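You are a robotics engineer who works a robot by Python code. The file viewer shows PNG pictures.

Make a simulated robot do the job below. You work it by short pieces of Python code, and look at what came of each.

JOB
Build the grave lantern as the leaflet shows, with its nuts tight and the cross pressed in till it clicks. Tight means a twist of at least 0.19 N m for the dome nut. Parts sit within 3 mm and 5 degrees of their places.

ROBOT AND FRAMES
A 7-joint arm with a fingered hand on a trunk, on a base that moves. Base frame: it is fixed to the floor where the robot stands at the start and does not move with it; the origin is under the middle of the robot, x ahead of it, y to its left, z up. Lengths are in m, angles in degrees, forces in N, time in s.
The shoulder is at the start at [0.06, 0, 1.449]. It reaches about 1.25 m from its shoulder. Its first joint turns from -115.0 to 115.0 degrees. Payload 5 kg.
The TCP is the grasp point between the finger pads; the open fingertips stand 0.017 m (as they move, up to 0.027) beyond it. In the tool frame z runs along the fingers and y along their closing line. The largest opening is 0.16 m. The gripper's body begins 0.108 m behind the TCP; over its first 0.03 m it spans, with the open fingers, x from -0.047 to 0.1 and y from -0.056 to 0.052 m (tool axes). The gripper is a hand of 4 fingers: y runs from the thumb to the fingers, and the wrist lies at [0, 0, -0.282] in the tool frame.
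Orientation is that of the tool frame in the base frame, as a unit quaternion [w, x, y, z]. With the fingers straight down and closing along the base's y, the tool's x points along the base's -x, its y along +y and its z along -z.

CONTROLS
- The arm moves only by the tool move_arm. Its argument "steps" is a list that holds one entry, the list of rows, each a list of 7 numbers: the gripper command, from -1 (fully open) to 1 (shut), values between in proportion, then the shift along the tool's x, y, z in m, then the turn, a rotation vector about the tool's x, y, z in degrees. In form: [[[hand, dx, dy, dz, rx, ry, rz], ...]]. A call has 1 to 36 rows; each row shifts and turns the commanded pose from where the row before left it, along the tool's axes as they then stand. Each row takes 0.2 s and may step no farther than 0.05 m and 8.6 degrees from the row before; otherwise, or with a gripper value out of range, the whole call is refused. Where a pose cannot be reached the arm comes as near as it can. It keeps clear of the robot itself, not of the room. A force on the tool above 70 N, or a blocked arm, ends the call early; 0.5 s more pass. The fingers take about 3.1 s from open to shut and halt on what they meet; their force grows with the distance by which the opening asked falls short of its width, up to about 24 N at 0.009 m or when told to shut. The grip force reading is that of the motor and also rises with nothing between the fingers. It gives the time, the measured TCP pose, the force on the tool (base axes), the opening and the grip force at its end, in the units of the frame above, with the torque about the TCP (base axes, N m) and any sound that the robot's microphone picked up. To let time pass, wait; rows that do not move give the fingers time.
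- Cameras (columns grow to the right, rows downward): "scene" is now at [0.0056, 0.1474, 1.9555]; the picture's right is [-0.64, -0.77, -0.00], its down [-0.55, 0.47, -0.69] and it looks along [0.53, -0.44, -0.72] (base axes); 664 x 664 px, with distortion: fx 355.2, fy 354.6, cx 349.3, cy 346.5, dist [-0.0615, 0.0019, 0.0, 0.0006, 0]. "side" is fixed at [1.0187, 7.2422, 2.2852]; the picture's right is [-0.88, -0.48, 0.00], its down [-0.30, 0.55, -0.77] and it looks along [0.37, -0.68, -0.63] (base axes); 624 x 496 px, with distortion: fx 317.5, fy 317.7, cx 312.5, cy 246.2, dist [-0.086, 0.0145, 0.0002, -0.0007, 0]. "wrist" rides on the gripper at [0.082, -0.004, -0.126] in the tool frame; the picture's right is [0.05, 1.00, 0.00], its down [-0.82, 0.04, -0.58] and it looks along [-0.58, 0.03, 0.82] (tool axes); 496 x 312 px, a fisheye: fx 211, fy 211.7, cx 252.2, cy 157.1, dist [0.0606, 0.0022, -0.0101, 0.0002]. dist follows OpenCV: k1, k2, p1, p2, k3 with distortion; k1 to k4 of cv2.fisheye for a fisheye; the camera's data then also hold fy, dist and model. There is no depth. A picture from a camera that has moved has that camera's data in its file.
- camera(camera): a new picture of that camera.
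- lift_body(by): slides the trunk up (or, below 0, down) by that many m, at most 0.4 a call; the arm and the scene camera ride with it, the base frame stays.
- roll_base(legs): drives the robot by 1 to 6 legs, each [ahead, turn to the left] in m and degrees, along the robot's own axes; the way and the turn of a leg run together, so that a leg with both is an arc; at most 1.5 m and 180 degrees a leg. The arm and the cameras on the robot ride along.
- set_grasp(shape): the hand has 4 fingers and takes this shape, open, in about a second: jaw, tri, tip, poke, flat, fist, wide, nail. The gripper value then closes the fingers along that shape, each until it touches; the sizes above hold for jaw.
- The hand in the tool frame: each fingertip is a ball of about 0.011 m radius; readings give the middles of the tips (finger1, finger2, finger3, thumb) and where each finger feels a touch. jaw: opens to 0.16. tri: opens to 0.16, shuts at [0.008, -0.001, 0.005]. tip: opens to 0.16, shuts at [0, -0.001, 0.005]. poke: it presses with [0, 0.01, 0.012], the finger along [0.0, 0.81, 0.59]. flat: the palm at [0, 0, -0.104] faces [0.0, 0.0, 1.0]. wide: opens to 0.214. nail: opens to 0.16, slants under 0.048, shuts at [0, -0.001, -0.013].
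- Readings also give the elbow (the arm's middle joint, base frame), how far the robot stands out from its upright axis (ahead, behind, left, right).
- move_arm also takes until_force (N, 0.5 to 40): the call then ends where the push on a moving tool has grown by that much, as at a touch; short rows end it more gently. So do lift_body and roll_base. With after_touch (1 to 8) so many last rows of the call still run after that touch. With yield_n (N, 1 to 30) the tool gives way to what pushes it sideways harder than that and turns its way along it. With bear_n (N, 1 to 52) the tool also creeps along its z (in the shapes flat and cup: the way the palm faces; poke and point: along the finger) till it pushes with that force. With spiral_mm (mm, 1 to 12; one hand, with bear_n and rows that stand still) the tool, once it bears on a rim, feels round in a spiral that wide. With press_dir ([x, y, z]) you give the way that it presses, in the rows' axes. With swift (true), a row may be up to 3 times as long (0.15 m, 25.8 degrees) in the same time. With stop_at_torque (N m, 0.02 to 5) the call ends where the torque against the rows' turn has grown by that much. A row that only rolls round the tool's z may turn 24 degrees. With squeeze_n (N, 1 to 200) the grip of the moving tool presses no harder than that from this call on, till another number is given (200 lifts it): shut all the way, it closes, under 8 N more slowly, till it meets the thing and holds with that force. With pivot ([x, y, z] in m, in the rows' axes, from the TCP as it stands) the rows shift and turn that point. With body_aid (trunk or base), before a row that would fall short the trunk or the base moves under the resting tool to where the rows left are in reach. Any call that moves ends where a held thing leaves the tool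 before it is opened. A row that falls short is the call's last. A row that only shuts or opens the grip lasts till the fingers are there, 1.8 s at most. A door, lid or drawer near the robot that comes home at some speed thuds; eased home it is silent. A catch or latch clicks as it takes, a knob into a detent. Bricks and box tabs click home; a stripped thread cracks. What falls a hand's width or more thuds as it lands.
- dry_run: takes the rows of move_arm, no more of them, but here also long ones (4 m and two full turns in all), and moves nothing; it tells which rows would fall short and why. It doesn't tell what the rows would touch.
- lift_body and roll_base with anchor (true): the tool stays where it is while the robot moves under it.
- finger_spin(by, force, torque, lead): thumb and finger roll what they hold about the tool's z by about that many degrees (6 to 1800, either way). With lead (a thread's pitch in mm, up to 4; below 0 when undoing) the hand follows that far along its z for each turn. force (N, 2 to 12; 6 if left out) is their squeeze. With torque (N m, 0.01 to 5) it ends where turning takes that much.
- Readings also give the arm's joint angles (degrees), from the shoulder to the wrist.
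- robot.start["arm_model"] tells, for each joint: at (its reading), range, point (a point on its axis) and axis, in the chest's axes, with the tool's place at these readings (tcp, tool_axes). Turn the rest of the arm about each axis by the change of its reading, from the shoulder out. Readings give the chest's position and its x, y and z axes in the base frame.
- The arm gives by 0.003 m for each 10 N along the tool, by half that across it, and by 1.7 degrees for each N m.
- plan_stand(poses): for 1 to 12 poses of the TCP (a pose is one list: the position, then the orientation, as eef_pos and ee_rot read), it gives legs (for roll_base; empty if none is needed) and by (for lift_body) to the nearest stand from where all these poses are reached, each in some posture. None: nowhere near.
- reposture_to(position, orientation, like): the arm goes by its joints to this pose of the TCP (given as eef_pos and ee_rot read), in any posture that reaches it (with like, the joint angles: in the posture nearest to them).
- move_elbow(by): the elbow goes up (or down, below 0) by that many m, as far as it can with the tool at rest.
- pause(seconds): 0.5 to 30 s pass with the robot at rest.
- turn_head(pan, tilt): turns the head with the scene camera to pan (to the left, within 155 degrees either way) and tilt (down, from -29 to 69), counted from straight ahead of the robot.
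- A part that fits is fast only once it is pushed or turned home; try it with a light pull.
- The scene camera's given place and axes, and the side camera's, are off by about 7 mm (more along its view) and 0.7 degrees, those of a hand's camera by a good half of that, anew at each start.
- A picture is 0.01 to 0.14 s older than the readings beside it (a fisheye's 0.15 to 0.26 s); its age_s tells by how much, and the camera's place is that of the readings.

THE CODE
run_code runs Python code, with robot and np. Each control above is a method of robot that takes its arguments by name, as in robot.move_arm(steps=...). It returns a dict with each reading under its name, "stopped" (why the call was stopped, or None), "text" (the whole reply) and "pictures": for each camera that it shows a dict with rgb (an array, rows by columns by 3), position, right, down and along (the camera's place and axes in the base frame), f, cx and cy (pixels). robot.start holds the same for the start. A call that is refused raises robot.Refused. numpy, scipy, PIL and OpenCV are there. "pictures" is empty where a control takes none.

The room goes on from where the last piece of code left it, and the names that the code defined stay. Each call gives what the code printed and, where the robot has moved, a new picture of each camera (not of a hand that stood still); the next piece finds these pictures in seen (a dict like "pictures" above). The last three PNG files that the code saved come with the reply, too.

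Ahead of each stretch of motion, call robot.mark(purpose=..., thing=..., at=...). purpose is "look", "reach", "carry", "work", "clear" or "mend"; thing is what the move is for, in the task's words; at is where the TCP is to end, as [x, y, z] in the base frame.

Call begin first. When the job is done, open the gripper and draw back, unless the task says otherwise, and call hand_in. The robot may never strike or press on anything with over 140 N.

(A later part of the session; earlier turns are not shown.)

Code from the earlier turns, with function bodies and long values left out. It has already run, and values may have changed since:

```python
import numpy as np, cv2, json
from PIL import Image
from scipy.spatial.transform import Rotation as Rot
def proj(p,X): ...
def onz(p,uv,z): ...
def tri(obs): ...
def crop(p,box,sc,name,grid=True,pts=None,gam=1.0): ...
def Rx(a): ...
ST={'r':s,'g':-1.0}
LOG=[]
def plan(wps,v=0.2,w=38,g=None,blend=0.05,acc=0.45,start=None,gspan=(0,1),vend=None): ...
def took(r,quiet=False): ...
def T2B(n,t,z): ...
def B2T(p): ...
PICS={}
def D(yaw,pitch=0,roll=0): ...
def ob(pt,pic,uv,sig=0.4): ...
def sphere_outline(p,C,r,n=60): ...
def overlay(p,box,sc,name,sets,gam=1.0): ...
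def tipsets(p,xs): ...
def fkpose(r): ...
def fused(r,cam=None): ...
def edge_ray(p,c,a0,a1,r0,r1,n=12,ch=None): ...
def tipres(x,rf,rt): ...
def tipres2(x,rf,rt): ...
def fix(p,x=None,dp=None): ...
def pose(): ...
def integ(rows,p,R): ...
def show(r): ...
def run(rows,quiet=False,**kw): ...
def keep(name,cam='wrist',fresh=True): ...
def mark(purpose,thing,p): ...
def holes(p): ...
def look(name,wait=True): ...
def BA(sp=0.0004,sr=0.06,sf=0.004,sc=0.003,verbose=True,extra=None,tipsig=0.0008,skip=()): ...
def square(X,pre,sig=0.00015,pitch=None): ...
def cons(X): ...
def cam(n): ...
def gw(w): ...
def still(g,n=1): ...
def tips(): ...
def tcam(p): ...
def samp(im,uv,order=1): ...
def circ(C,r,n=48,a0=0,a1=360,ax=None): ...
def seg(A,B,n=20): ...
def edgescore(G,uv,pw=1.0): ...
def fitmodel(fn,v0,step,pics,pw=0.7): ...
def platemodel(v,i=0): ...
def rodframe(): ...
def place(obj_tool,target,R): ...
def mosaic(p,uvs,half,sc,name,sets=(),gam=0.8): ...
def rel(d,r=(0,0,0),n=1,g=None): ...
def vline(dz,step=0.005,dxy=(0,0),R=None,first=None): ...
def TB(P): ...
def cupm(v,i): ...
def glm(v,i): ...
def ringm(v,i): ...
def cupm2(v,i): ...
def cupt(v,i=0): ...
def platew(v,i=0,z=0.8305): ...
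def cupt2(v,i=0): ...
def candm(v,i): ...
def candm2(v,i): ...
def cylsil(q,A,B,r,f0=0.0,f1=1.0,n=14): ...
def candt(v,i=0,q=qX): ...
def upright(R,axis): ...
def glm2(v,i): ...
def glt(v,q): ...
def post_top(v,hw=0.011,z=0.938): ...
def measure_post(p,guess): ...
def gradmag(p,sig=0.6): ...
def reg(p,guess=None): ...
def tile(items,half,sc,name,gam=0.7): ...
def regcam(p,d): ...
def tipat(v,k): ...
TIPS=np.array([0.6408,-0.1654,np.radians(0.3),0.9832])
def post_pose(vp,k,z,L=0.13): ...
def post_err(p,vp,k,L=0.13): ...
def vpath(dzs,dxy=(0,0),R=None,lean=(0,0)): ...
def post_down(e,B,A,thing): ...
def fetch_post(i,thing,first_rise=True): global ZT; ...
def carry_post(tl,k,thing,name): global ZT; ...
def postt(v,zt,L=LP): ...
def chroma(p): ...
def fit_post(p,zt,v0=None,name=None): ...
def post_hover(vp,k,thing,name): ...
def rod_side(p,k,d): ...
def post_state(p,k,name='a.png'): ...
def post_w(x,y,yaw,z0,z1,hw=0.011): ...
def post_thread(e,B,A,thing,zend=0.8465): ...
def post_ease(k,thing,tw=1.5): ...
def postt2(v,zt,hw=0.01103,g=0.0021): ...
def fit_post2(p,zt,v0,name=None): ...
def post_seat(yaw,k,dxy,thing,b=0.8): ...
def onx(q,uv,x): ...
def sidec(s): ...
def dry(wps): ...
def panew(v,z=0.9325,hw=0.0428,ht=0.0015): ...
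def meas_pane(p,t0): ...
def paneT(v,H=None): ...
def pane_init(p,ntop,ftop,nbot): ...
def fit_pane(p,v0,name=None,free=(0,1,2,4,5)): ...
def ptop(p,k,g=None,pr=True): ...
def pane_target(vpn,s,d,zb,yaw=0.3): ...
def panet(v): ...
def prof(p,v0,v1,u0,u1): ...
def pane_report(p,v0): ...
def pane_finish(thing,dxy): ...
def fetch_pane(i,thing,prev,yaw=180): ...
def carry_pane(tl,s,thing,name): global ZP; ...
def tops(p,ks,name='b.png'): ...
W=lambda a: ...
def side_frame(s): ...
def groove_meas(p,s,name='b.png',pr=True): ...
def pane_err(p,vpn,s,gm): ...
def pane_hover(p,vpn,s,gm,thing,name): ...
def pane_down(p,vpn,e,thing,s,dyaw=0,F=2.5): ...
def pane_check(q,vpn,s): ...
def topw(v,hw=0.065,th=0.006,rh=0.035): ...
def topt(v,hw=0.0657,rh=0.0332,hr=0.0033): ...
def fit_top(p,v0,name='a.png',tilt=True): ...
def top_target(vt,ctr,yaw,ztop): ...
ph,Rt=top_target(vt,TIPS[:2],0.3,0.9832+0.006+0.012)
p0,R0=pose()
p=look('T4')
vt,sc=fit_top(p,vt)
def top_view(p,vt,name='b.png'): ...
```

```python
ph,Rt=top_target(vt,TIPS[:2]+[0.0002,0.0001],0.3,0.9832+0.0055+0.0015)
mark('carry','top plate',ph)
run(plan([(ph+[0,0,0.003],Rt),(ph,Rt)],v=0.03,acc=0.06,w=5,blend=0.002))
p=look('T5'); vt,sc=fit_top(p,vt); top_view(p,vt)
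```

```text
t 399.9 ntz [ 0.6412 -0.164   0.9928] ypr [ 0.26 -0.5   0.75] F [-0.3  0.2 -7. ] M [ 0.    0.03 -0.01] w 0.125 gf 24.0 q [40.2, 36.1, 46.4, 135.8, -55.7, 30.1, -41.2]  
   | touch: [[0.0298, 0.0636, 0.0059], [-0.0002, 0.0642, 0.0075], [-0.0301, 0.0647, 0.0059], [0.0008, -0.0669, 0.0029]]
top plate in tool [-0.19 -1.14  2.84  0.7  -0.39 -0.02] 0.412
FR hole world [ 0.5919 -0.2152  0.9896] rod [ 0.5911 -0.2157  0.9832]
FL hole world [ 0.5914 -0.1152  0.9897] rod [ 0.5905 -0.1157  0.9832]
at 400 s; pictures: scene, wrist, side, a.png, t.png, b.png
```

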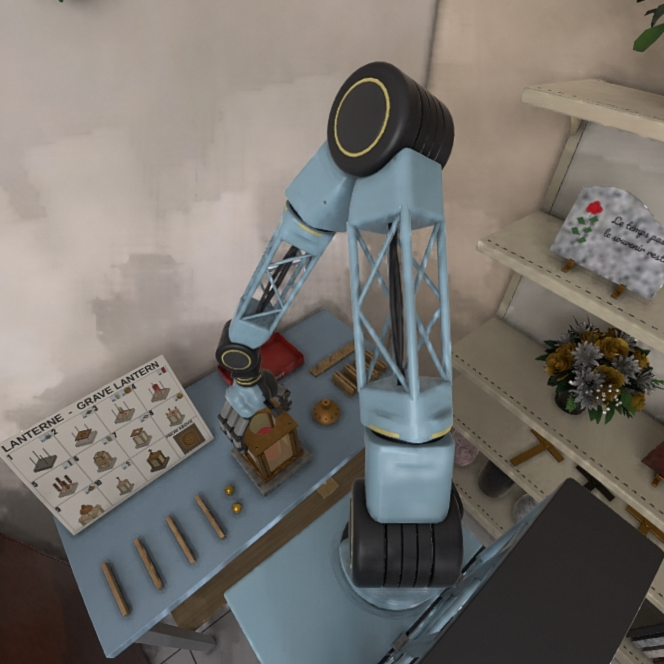

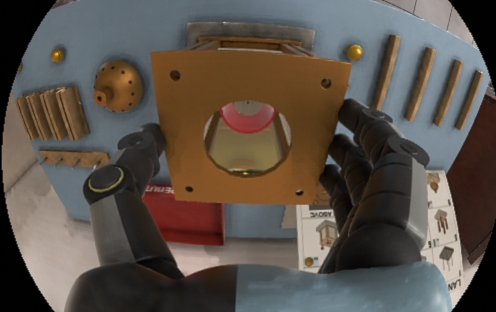

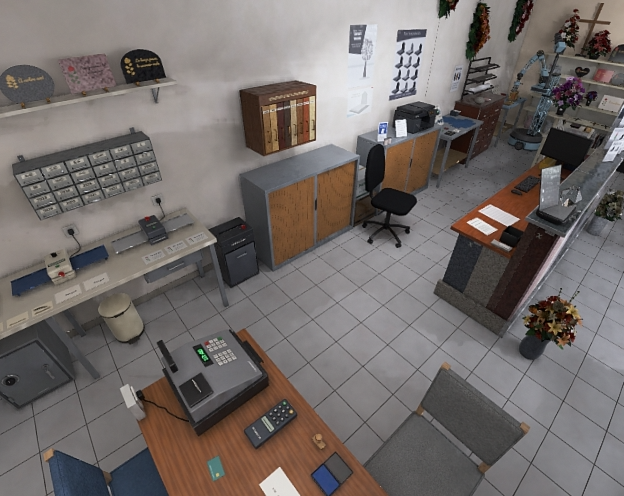

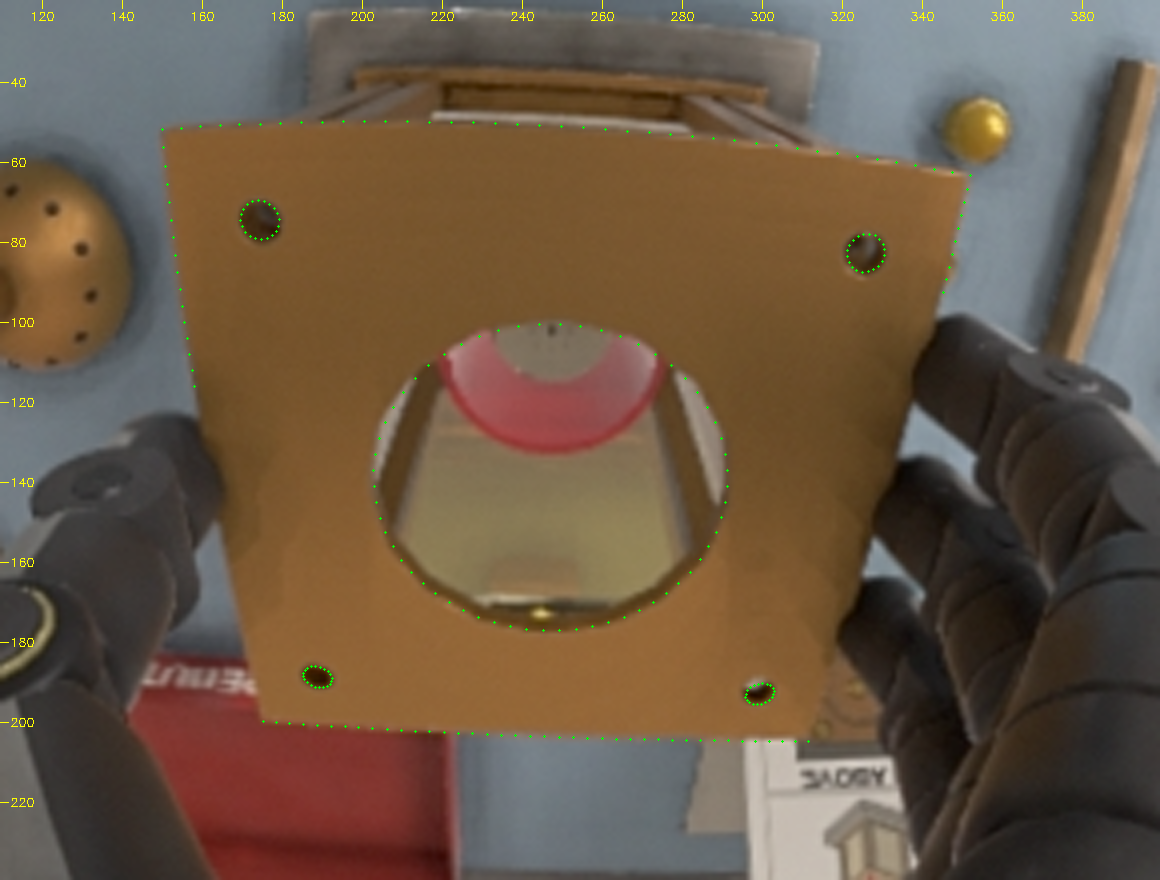

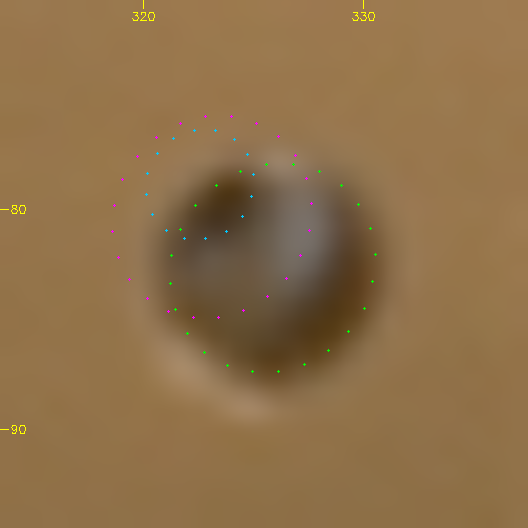

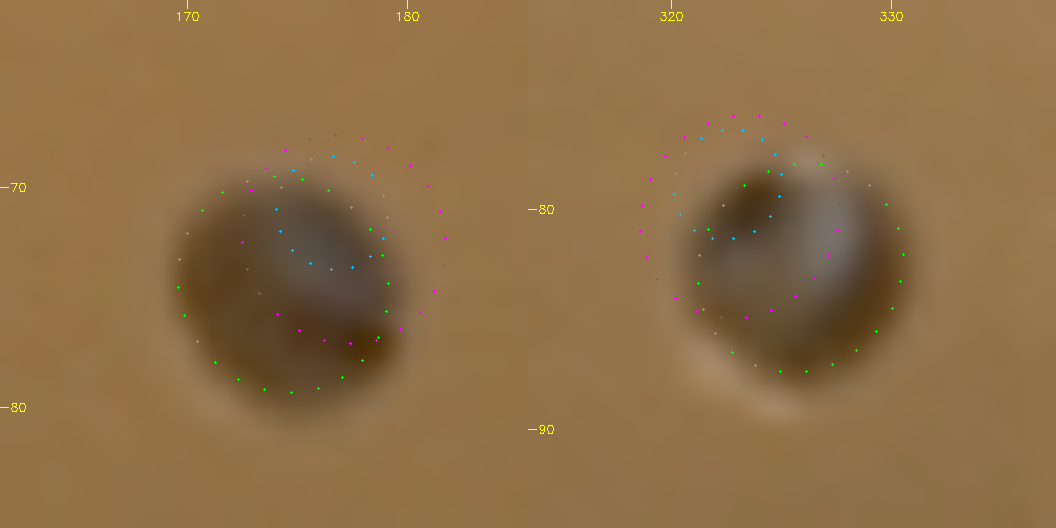

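```python
p0,R0=pose(); mark('carry','top plate',p0+[0,0,-0.021])
r=run(vpath([0.0004,0.0008,0.001,0.0015,0.0015,0.002,0.002,0.003,0.003,0.003,0.002,0.0015,0.0015,0.0015],dxy=(-0.0003,-0.00025)),until_force=6)
p=look('T6'); show(ST['r']); vt,sc=fit_top(p,vt); top_view(p,vt)
```

```text
t 403.6 ntz [ 0.6417 -0.1632  0.9733] ypr [ 0.28 -0.54  0.89] F [ 0.2  0.3 -5.2] M [ 0.07 -0.05  0.04] w 0.1247 gf 24.0 q [37.4, 37.7, 42.9, 135.8, -59.0, 28.1, -38.4] STOP stopped in row 13: the force on the tool changed by as much as was asked; the commanded pose now lies on the row's line, as far along as the tool got
   | touch: [[0.0297, 0.0635, 0.0062], [0.0, 0.0637, 0.0072], [-0.0305, 0.0646, 0.0058], [0.0002, -0.0681, 0.0028]]
   | stopped in row 13: the force on the tool changed by as much as was asked; the commanded pose now lies on the row's line, as far along as the tool got
t 404.1 ntz [ 0.6416 -0.1633  0.9732] ypr [ 0.28 -0.55  0.87] F [-0.5 -0.3 -4.3] M [ 0.09 -0.03  0.  ] w 0.1247 gf 24.2 q [37.4, 37.7, 42.9, 135.8, -59.0, 28.1, -38.4]  
   | mean force: [-0.06, -0.46, -4.56]
   | touch: [[0.0303, 0.0641, 0.0056], [0.0, 0.0639, 0.0065], [-0.0312, 0.0633, 0.0057], [-0.0005, -0.0676, 0.0024]]
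top plate in tool [-0.3  -0.7   2.73  1.34 -0.34 -0.32] 0.354
FR hole world [ 0.5924 -0.2144  0.971 ] rod [ 0.5911 -0.2157  0.9832]
FL hole world [ 0.5914 -0.1144  0.9702] rod [ 0.5905 -0.1157  0.9832]
at 404 s; pictures: scene, wrist, side, a.png, t.png, b.png
```

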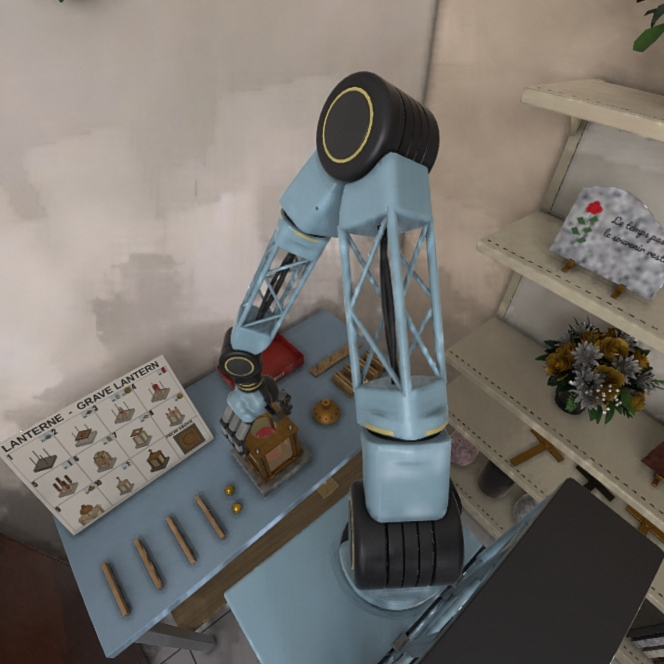

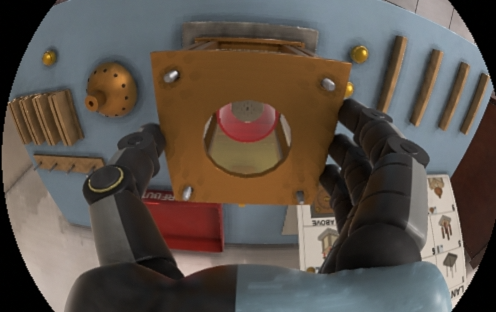

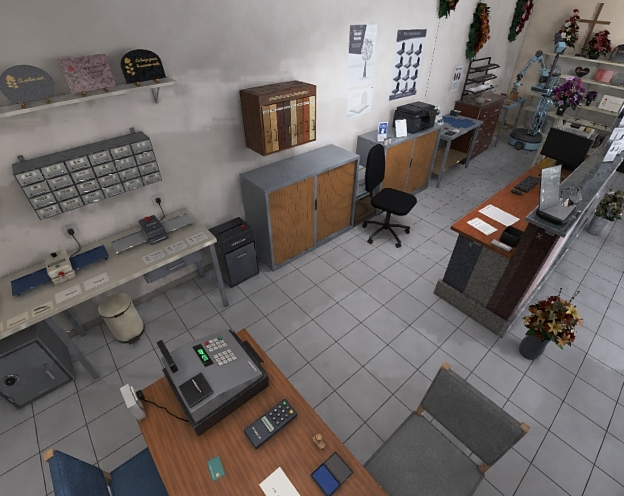

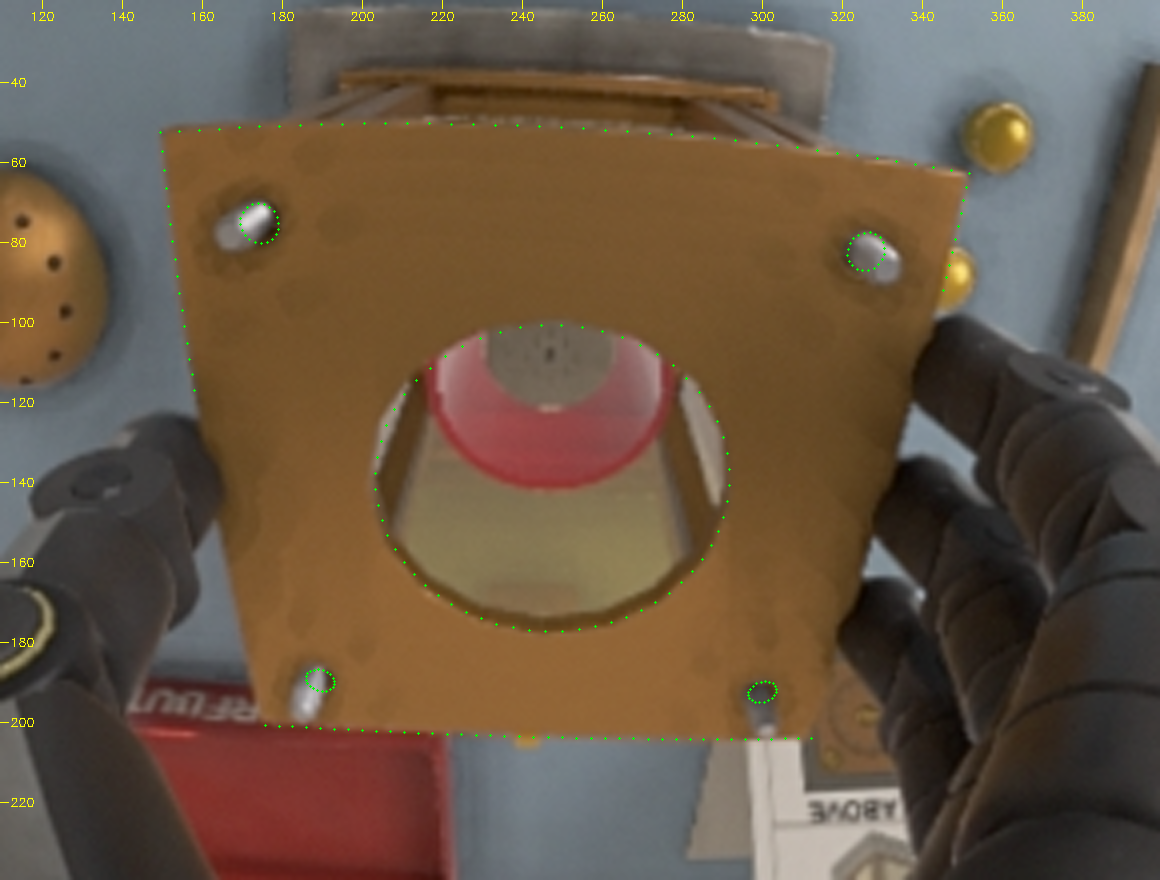

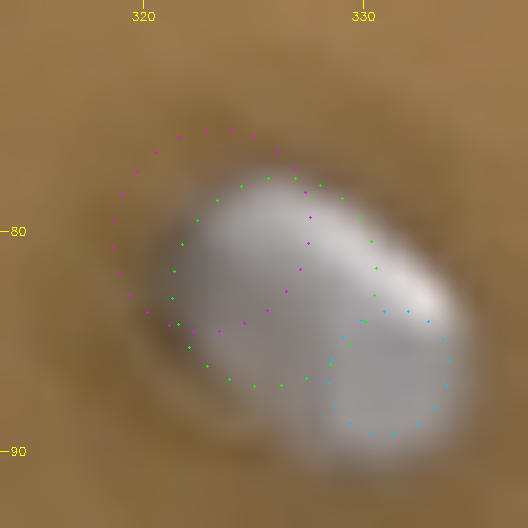

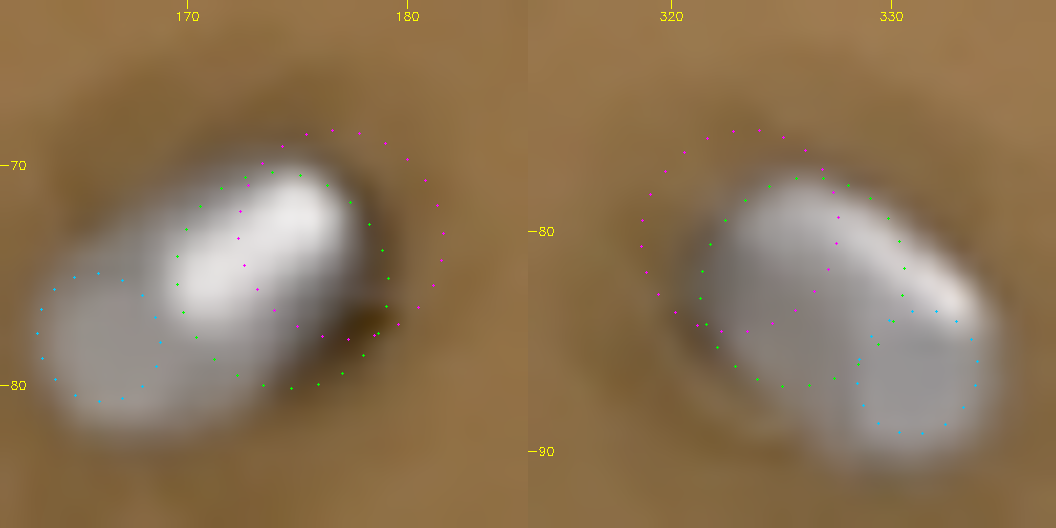

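```python
p0,R0=pose(); mark('carry','top plate',p0+[0,0,-0.0016])
r=run(vpath([0.0008,0.0008]))
NUTS={'A':(0.6333,-0.018),'B':(0.5785,-0.0081),'C':(0.5793,-0.5078),'D':(0.5778,-0.653)}
cands=[]
for nm,p in PICS.items():
    if p.get('model')!='fisheye' or 'tp' not in p: continue
    c=fix(p)
    for k,(n,t) in NUTS.items():
        X=T2B(n,t,0.81); d=X-c['position']; uv=proj(c,X)[0]
        if 20<uv[0]<476 and 15<uv[1]<250 and d@c['along']>0: cands.append((np.linalg.norm(d),np.degrees(np.arccos(-d[2]/np.linalg.norm(d))),nm,k,uv))
cands.sort(key=lambda a:a[0]); ims=[]
for d,a,nm,k,uv in cands[:24]:
    u,v=uv.round().astype(int); crop(PICS[nm],(u-15,v-15,u+15,v+15),8,'t.png',grid=False,gam=0.8); im=np.array(Image.open('t.png')).copy(); cv2.putText(im,f'{nm} {k} {d:.2f} {a:.0f}',(3,14),0,.5,(255,255,255),1); ims.append(im)
Image.fromarray(np.vstack([np.hstack(ims[i:i+6]) for i in range(0,24,6)])).save('a.png')
```

```text
t 404.7 ntz [ 0.6417 -0.1634  0.9722] ypr [ 0.26 -0.54  0.88] F [-0.3 -0.2  0. ] M [ 0.06 -0.05  0.01] w 0.1246 gf 23.7 q [37.4, 37.7, 42.8, 135.8, -59.1, 28.0, -38.3]  
   | touch: [[0.0311, 0.0647, 0.0057], [0.0002, 0.0639, 0.0072], [-0.0298, 0.0643, 0.0054], [-0.0002, -0.0667, 0.0032]]
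at 405 s; pictures: scene, wrist, side, t.png, a.png
```

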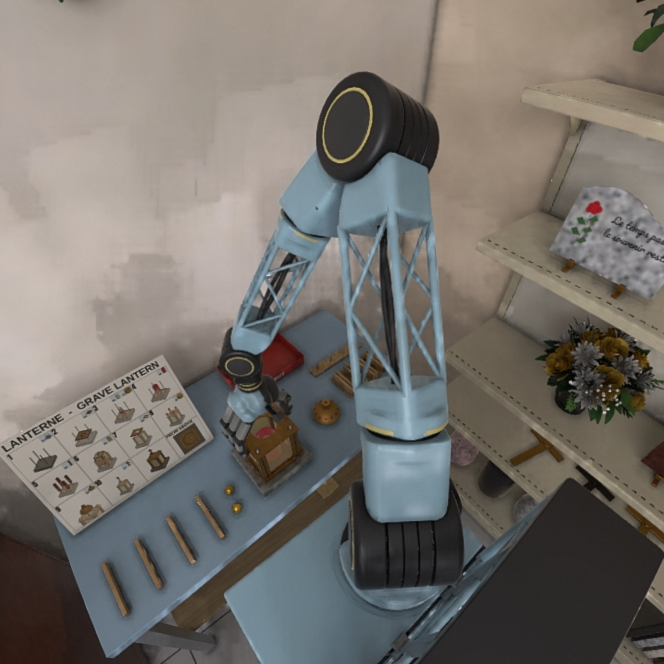

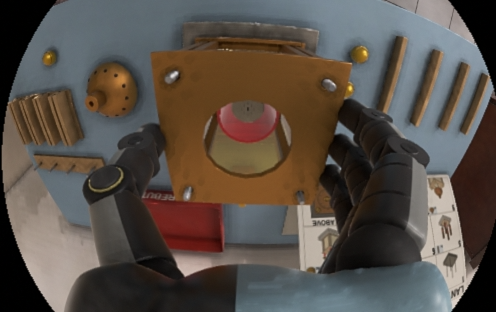

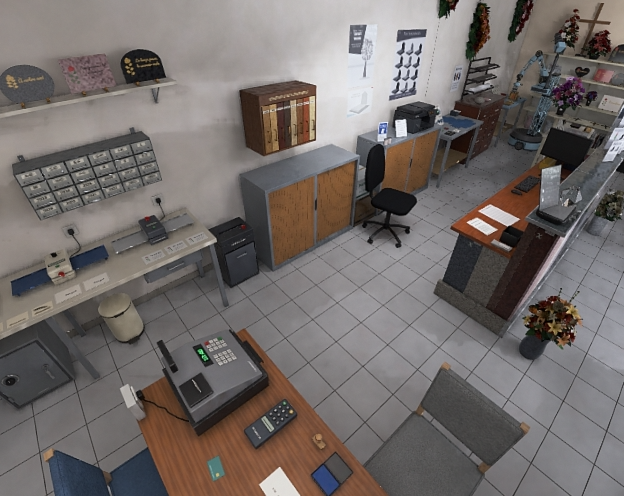

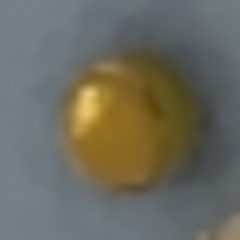

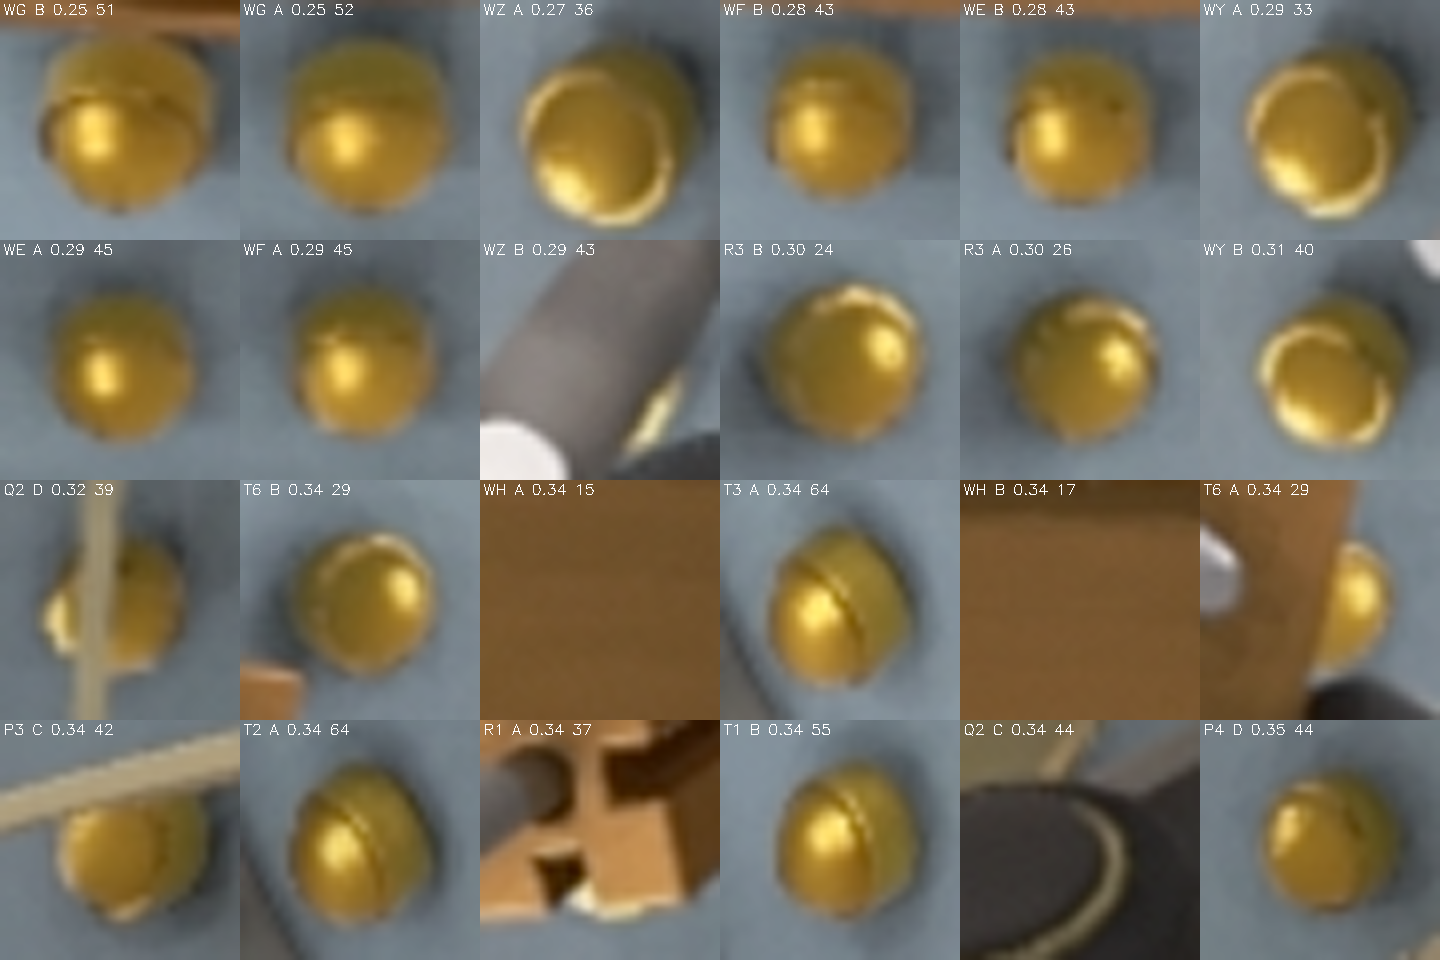

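```python
p0,R0=pose(); mark('clear','top plate',p0)
took(robot.set_grasp(shape='tip')); ST['g']=-1
p=look('T7',False)
p0,R0=pose(); Rg=D(282); pf=T2B(*NUTS['A'],0.858)
mark('reach','dome nut 1',pf)
run(plan([([p0[0],p0[1],1.03],None),(T2B(0.635,-0.002,1.03),D(290)),(T2B(0.634,-0.008,0.93),Rg),(pf,Rg)],v=0.18,acc=0.3,blend=[0.022,0.03,0.03],g=gw(0.034),gspan=(0.15,0.8)))
p=look('N1'); c=fix(p)
def nutw(c,v,r=0.012,h=0.012,rd=0.0105,z0=0.8005,hd=None):
    o=TB([v[0],v[1],z0]); return nutlines(c,o,np.array([0,0,1.]),r,h,rd,h if hd is None else hd)
def nutlines(c,o,ax,r,h,rd,hd):
    cp=c['position']; d=cp-o; e1=d-ax*(d@ax); L=np.linalg.norm(e1); e1/=L; e2=np.cross(ax,e1); a0=np.arccos(r/L)
    ring=lambda rr,z,a:o+ax*z+rr*(np.cos(a)[:,None]*e1+np.sin(a)[:,None]*e2)
    out=[ring(r,0,np.linspace(-a0,a0,24)),ring(r,h,np.linspace(-a0,a0,24))]
    for s in(1,-1): out.append(seg(ring(r,0,np.array([s*a0]))[0],ring(r,h,np.array([s*a0]))[0],8))
    C=o+ax*hd; w=cp-C; D_=np.linalg.norm(w); w/=D_; u=ax-w*(w@ax); u/=np.linalg.norm(u); a=np.linspace(-0.9,0.9,16)
    out.append(C+w*rd*rd/D_+rd*np.sqrt(1-(rd/D_)**2)*(np.cos(a)[:,None]*u+np.sin(a)[:,None]*np.cross(w,u)))
    return out
overlay(p,(200,80,300,170),10,'a.png',[np.vstack([proj(c,l) for k in 'AB' for l in nutw(c,NUTS[k])])],gam=0.8); print(ST['r']['fingertips'])
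```

```text
t 405.6 ntz [ 0.641  -0.1636  0.9708] ypr [ 0.25 -0.57  0.78] F [ 0.7 -0.5  0.9] M [ 0.02 -0.02 -0.01] w 0.1596 gf 0.1 q [37.1, 37.8, 42.5, 135.8, -59.4, 27.9, -38.0]  
t 410.1 ntz [ 0.6332 -0.0187  0.8583] ypr [-77.96   0.08  -0.07] F [-0.2 -0.1  1.2] M [ 0.02 -0.    0.01] w 0.0334 gf 0.1 q [-15.4, 45.0, 4.3, 132.2, -46.5, 4.4, 49.8]  
[[0.0306, 0.1243, -0.0158], [0.0008, 0.0267, 0.0051], [-0.0298, 0.124, -0.0147], [-0.0001, -0.0306, 0.0043]]
at 411 s; pictures: scene, wrist, side, a.png
```

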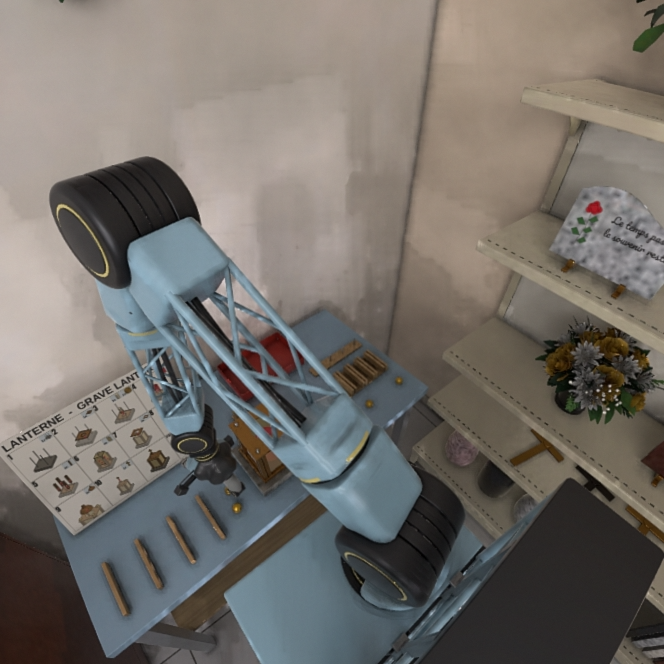

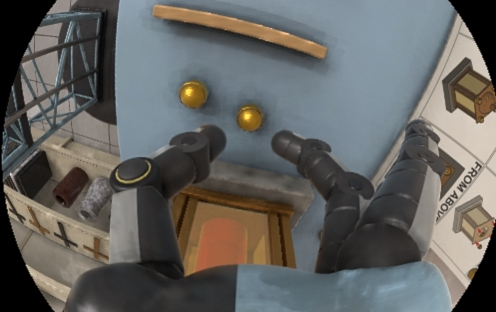

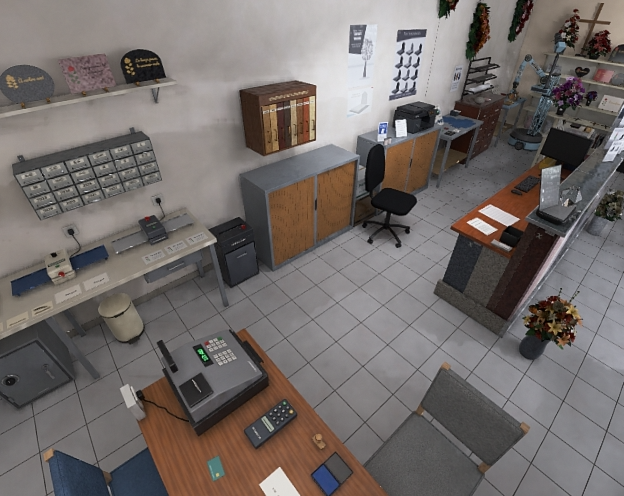

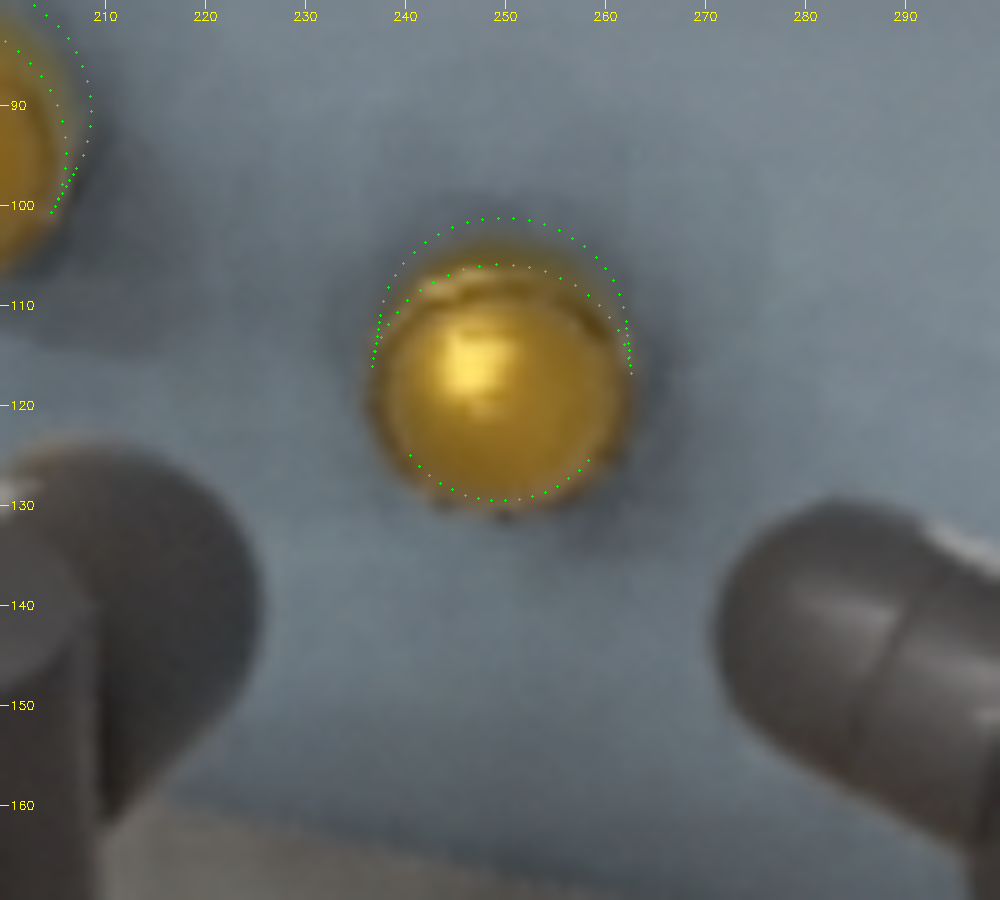

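```python
views=[('N1','A'),('N1','B'),('WG','A'),('WG','B'),('T3','A'),('T1','B'),('WZ','A'),('T2','A')]
cs=[fix(PICS[n]) for n,k in views]; Gs=[(gradmag(c),gradmag(chroma(c))) for c in cs]
def nsc(i,xy,sh):
    L=nutw(cs[i],xy,*sh[:3],hd=sh[3]); G,G2=Gs[i]
    return np.mean([edgescore(G2,proj(cs[i],l),0.7) for l in (L[0],L[2],L[3],L[4])])+0.4*edgescore(G,proj(cs[i],L[1]),0.7)
from scipy.optimize import minimize
xy=[np.array(NUTS[k]) for n,k in views]; sh=np.array([0.012,0.011,0.0105,0.011])
for it in range(4):
    for i in range(len(views)):
        so=minimize(lambda u:-nsc(i,xy[i]+u*0.0007,sh),[0,0],method='Nelder-Mead',options=dict(initial_simplex=[[0,0],[1,0],[0,1]],xatol=.02)); xy[i]=xy[i]+so.x*0.0007
    so=minimize(lambda u:-np.mean([nsc(i,xy[i],sh+u*0.0005) for i in range(len(views))]),np.zeros(4),method='Nelder-Mead',options=dict(initial_simplex=np.vstack([np.zeros(4),np.eye(4)]),xatol=.02)); sh=sh+so.x*0.0005
    print((sh*1e3).round(2),-so.fun)
print([(v,x.round(4)) for v,x in zip(views,xy)])
ims=[]
for i,(n,k) in enumerate(views):
    u,v=proj(cs[i],T2B(*xy[i],0.81))[0].round().astype(int); overlay(PICS[n],(u-17,v-17,u+17,v+17),10,'t.png',[np.vstack([proj(cs[i],l) for l in nutw(cs[i],xy[i],*sh[:3],hd=sh[3])])],gam=0.8); ims.append(np.array(Image.open('t.png')))
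Image.fromarray(np.vstack([np.hstack(ims[:4]),np.hstack(ims[4:])])).save('a.png')
```

```text
[11.92 10.92 11.49  8.45] 0.853123374163352
[11.99 11.29 12.36  6.44] 0.8688456260778193
[12.   11.61 12.89  5.09] 0.8839732619528823
[12.   11.6  12.73  5.2 ] 0.8849249904217281
[(('N1', 'A'), array([ 0.6337, -0.0201])), (('N1', 'B'), array([ 0.5775, -0.009 ])), (('WG', 'A'), array([ 0.6341, -0.0234])), (('WG', 'B'), array([ 0.5779, -0.0142])), (('T3', 'A'), array([ 0.6377, -0.0274])), (('T1', 'B'), array([ 0.5801, -0.0134])), (('WZ', 'A'), array([ 0.6302, -0.0161])), (('T2', 'A'), array([ 0.6373, -0.0263]))]
at 411 s; pictures: t.png, a.png
```

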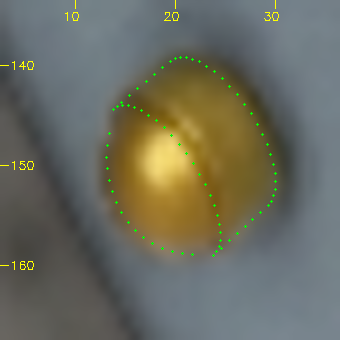

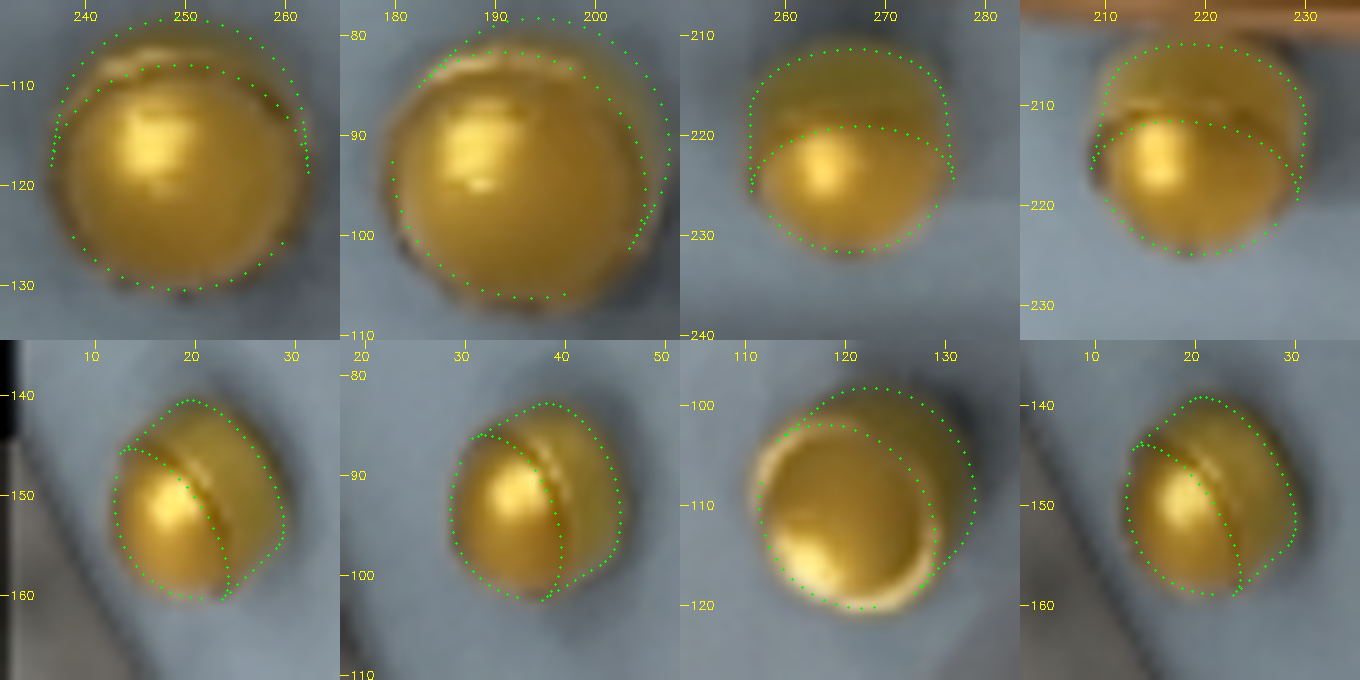

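```python
A_=[];b_=[]
for i,(n,k) in enumerate(views):
    cp=B2T(cs[i]['position']); sl=(xy[i]-cp[:2])/(cp[2]-0.806); j=0 if k=='A' else 2
    for a in(0,1):
        row=np.zeros(5); row[j+a]=1; row[4]=sl[a]; A_.append(row); b_.append(xy[i][a])
so,res,_,_=np.linalg.lstsq(np.array(A_),np.array(b_),rcond=None); print(so.round(4),((np.array(A_)@so-b_)*1e3).round(1))
# table height check from batten ends and shadows is unchanged; view the low-angle pictures enlarged
ims=[]
for n,k in[('T3','A'),('T3','B'),('T2','B'),('T1','A')]:
    c=fix(PICS[n]); u,v=proj(c,T2B(*NUTS[k],0.81))[0].round().astype(int); u=max(u,18)
    overlay(PICS[n],(u-18,v-18,u+18,v+18),10,'t.png',[proj(c,circ(T2B(*(so[:2] if k=='A' else so[2:4]),0.8005),0.012,24))],gam=0.55); ims.append(np.array(Image.open('t.png')))
Image.fromarray(np.hstack(ims)).save('a.png')
```

```text
[ 0.6333 -0.018   0.5786 -0.0075  0.0047] [ 0.2 -0.   0.2 -0.3  0.1 -0.7 -0.   0.9 -0.8  0.5 -0.1 -0.6  1.1  0.9 -0.5 -0.6]
at 411 s; pictures: t.png, a.png
```

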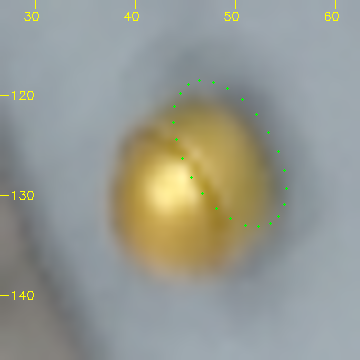

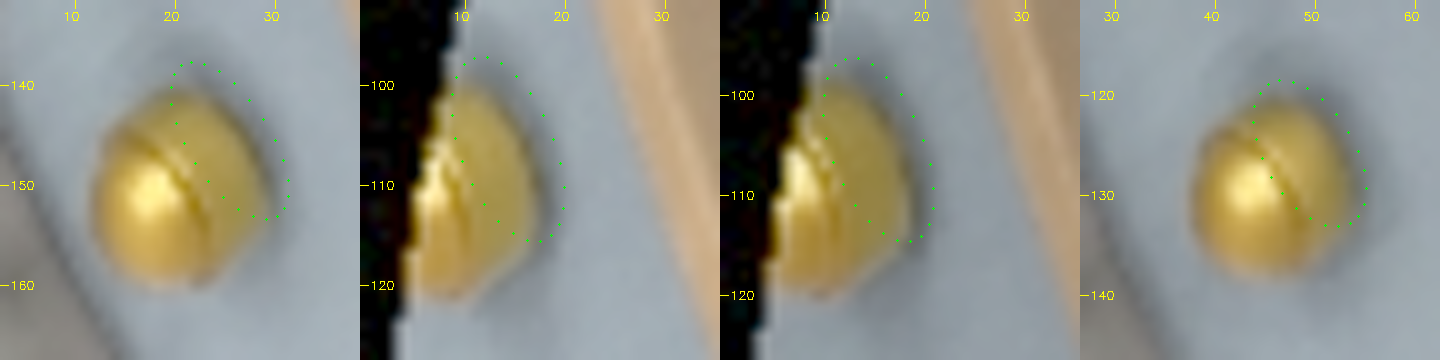

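```python
ims=[]; CORN={'FRt':(0.53,-0.712),'FLt':(0.53,0.37)}
lst=[('Q1','FRt'),('Q2','FRt'),('Wp2','FRt'),('Q8','FRt'),('R2','FRt'),('T1','FLt'),('T2','FLt'),('Q10','FLt'),('Q13','FLt'),('R3','FLt')]
for n,k in lst:
    c=fix(PICS[n]); u,v=proj(c,T2B(*CORN[k],0.8005))[0].round().astype(int); u=int(np.clip(u,14,481)); v=int(np.clip(v,14,297))
    overlay(PICS[n],(u-14,v-14,u+14,v+14),10,'t.png',[proj(c,T2B(*CORN[k],0.8005))],gam=0.7); ims.append(np.array(Image.open('t.png')))
Image.fromarray(np.vstack([np.hstack(ims[:5]),np.hstack(ims[5:])])).save('a.png')
crop(PICS['N1'],(140,0,340,70),7,'b.png',gam=0.7)
```

```text
at 411 s; pictures: t.png, a.png, b.png
```

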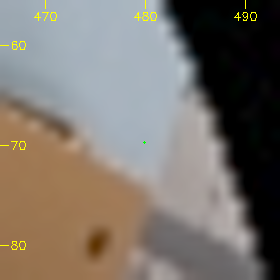

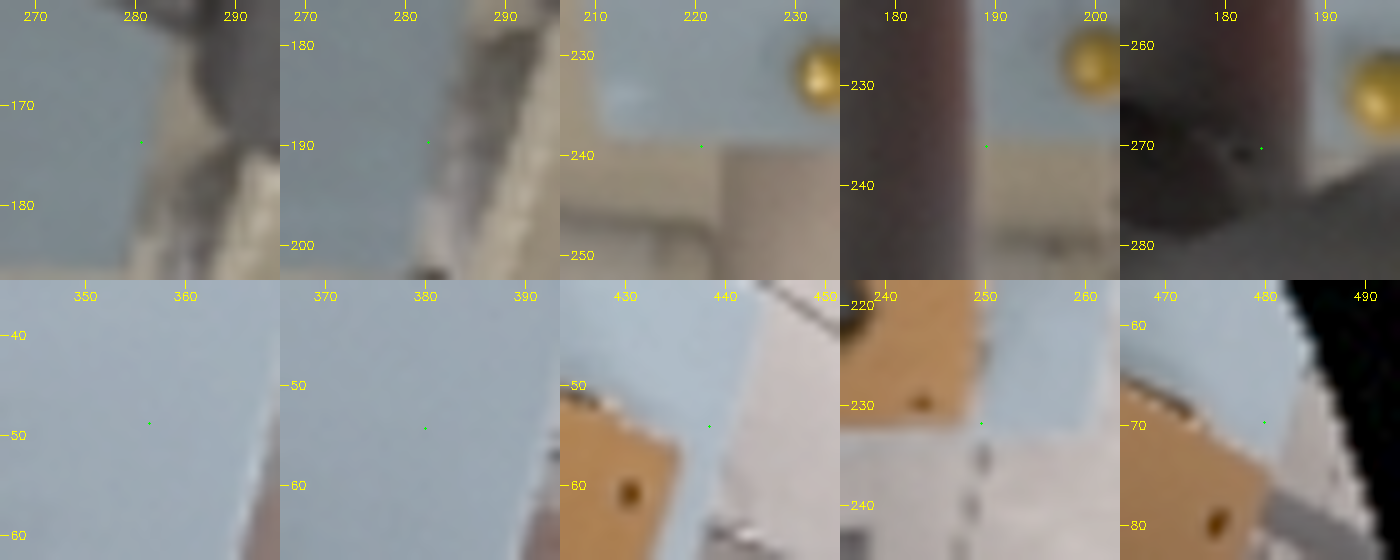

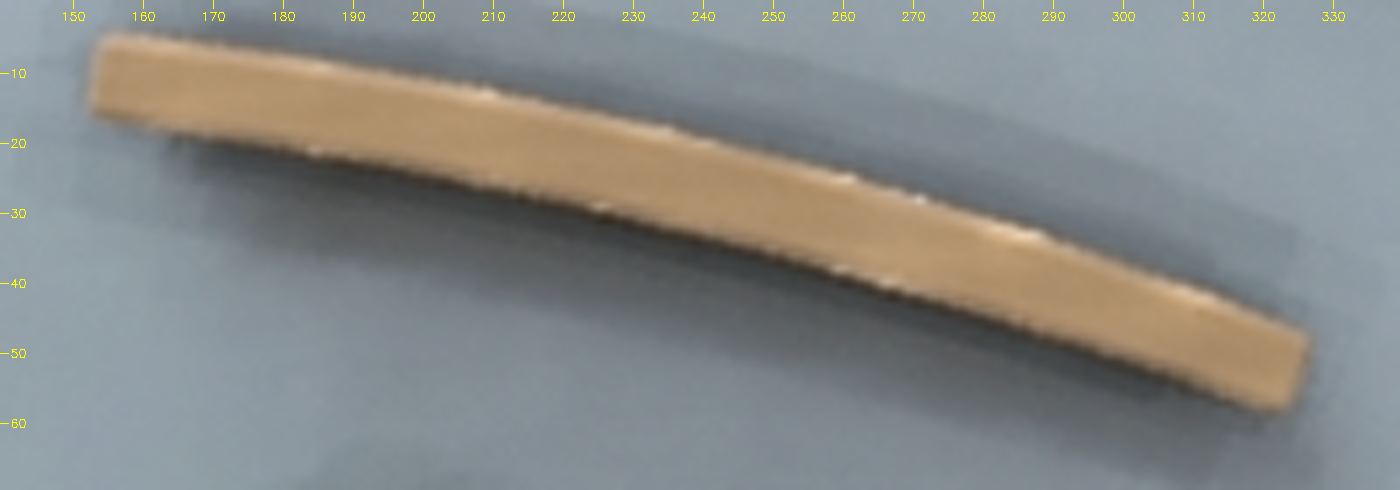

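```python
X,res=tri([(fix(PICS['Q1']),(279.3,186.5)),(fix(PICS['Q2']),(279.5,203.5)),(fix(PICS['Wp2']),(210.8,238.0))]); print(B2T(X),res)
for n,uv in[('Q13',(260.5,232.6)),('T1',(374,13)),('T2',(402,10)),('Q10',(444,39))]: print(n,B2T(onz(fix(PICS[n]),[uv],0.8005)[0]))
ims=[]
for n,(u,v) in[('T1',(374,14)),('T2',(402,14)),('Q10',(444,39)),('Q13',(260,232)),('F1',(263,228))]:
    crop(PICS[n],(u-14,v-14,u+14,v+14),10,'t.png',gam=0.9); ims.append(np.array(Image.open('t.png')))
Image.fromarray(np.hstack(ims)).save('a.png')
for l in LOG:
    z=B2T(l['eef_pos'])[2]
    if z<0.825: print(l['time_s'],B2T(l['eef_pos']),l['contact_force'],l['shape'],l['stopped'])
```

```text
[ 0.4933 -0.7141  0.797 ] [array([-0.6,  0.5]), array([ 0.6, -0.5]), array([0., 0.])]
Q13 [0.4913 0.3777 0.8005]
T1 [0.4908 0.3812 0.8005]
T2 [0.4901 0.3819 0.8005]
Q10 [0.487  0.3765 0.8005]
70.9 [ 0.869  -0.6604  0.8242] [-0.1, 0.0, 0.9] jaw None
71.4 [ 0.869  -0.6604  0.8246] [-0.6, -0.1, 0.8] jaw None
77.8 [ 0.9418 -0.6606  0.8234] [0.1, 0.2, -0.4] jaw None
79.1 [ 0.9417 -0.6606  0.8232] [0.0, -0.1, 0.5] jaw None
79.6 [ 0.9418 -0.6605  0.8233] [1.0, 0.8, -0.3] jaw None
80.3 [ 0.9416 -0.6606  0.8235] [-0.3, 0.5, 1.9] jaw None
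at 411 s; pictures: t.png, a.png
```

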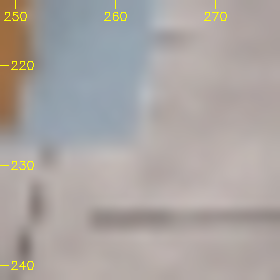

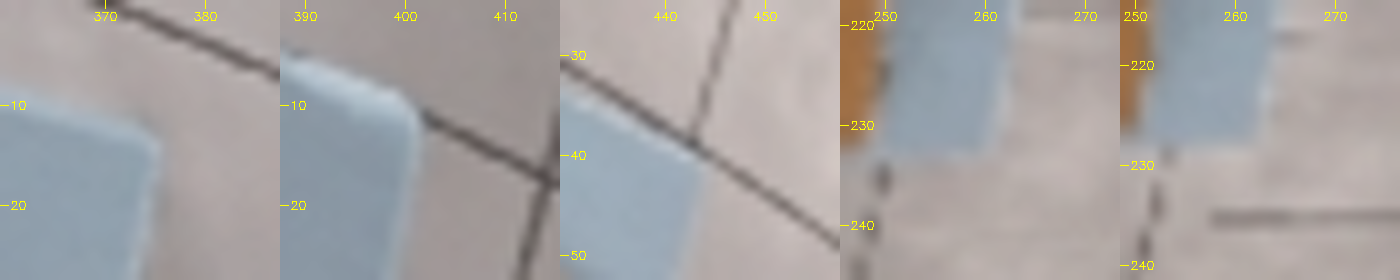

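```python
NR,NH,NRD,NHD=0.012,0.0116,0.0127,0.0052; NZ=0.8052
def meas_nut(p,xy0,z0=NZ,name='a.png'):
    c=fix(p); G2=gradmag(chroma(c)); G=gradmag(c)
    def sc_(xy):
        L=nutw(c,xy,NR,NH,NRD,z0=z0,hd=NHD); return np.mean([edgescore(G2,proj(c,l),0.7) for l in (L[0],L[2],L[3],L[4])])+0.3*edgescore(G,proj(c,L[1]),0.7)
    gs=np.arange(-0.003,0.0031,0.001); st=max(((sc_(np.array(xy0)+[a,b]),a,b) for a in gs for b in gs)); x0=np.array(xy0)+st[1:]
    so=minimize(lambda u:-sc_(x0+u*0.0005),[0,0],method='Nelder-Mead',options=dict(initial_simplex=[[0,0],[1,0],[0,1]],xatol=.02)); xy=x0+so.x*0.0005
    u,v=proj(c,T2B(*xy,z0+0.006))[0].round().astype(int)
    if name: overlay(p,(u-45,v-30,u+45,v+35),10,name,[np.vstack([proj(c,l) for l in nutw(c,xy,NR,NH,NRD,z0=z0,hd=NHD)])],gam=0.8)
    print('nut',xy.round(4),round(-so.fun,3),'tool',((p['tR'].T@(T2B(*xy,z0)-p['tp']))*1e3).round(2)); return xy,-so.fun
xy,sc=meas_nut(PICS['N1'],NUTS['A'],name=None)
Rg=D(282); pg=place([0,0,0],T2B(*xy,0.8178),Rg); mark('reach','dome nut 1',pg)
run(plan([(pg+[0,0,0.015],Rg),(pg,Rg)],v=0.06,acc=0.12,blend=0.01))
p=look('N2'); xy,sc=meas_nut(p,xy); print(ST['r']['fingertips'])
```

```text
nut [ 0.6333 -0.0182] 0.719 tool [ 0.08  0.3  53.29]
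t 412.3 ntz [ 0.6337 -0.018   0.818 ] ypr [-77.98   0.03  -0.09] F [-0.5 -0.7  0.8] M [-0.01  0.02  0.01] w 0.0345 gf 0.0 q [-19.7, 50.2, -0.3, 130.2, -45.8, -0.3, 50.2]  
   | touch: [-, -, -, [0.0017, -0.0332, 0.0182]]
nut [ 0.6332 -0.0183] 0.65 tool [-0.52 -1.22 13.69]
[[0.0306, 0.1243, -0.0158], [0.0008, 0.0267, 0.0051], [-0.0298, 0.124, -0.0147], [0.0005, -0.0297, 0.0043]]
at 413 s; pictures: scene, wrist, side, a.png
```

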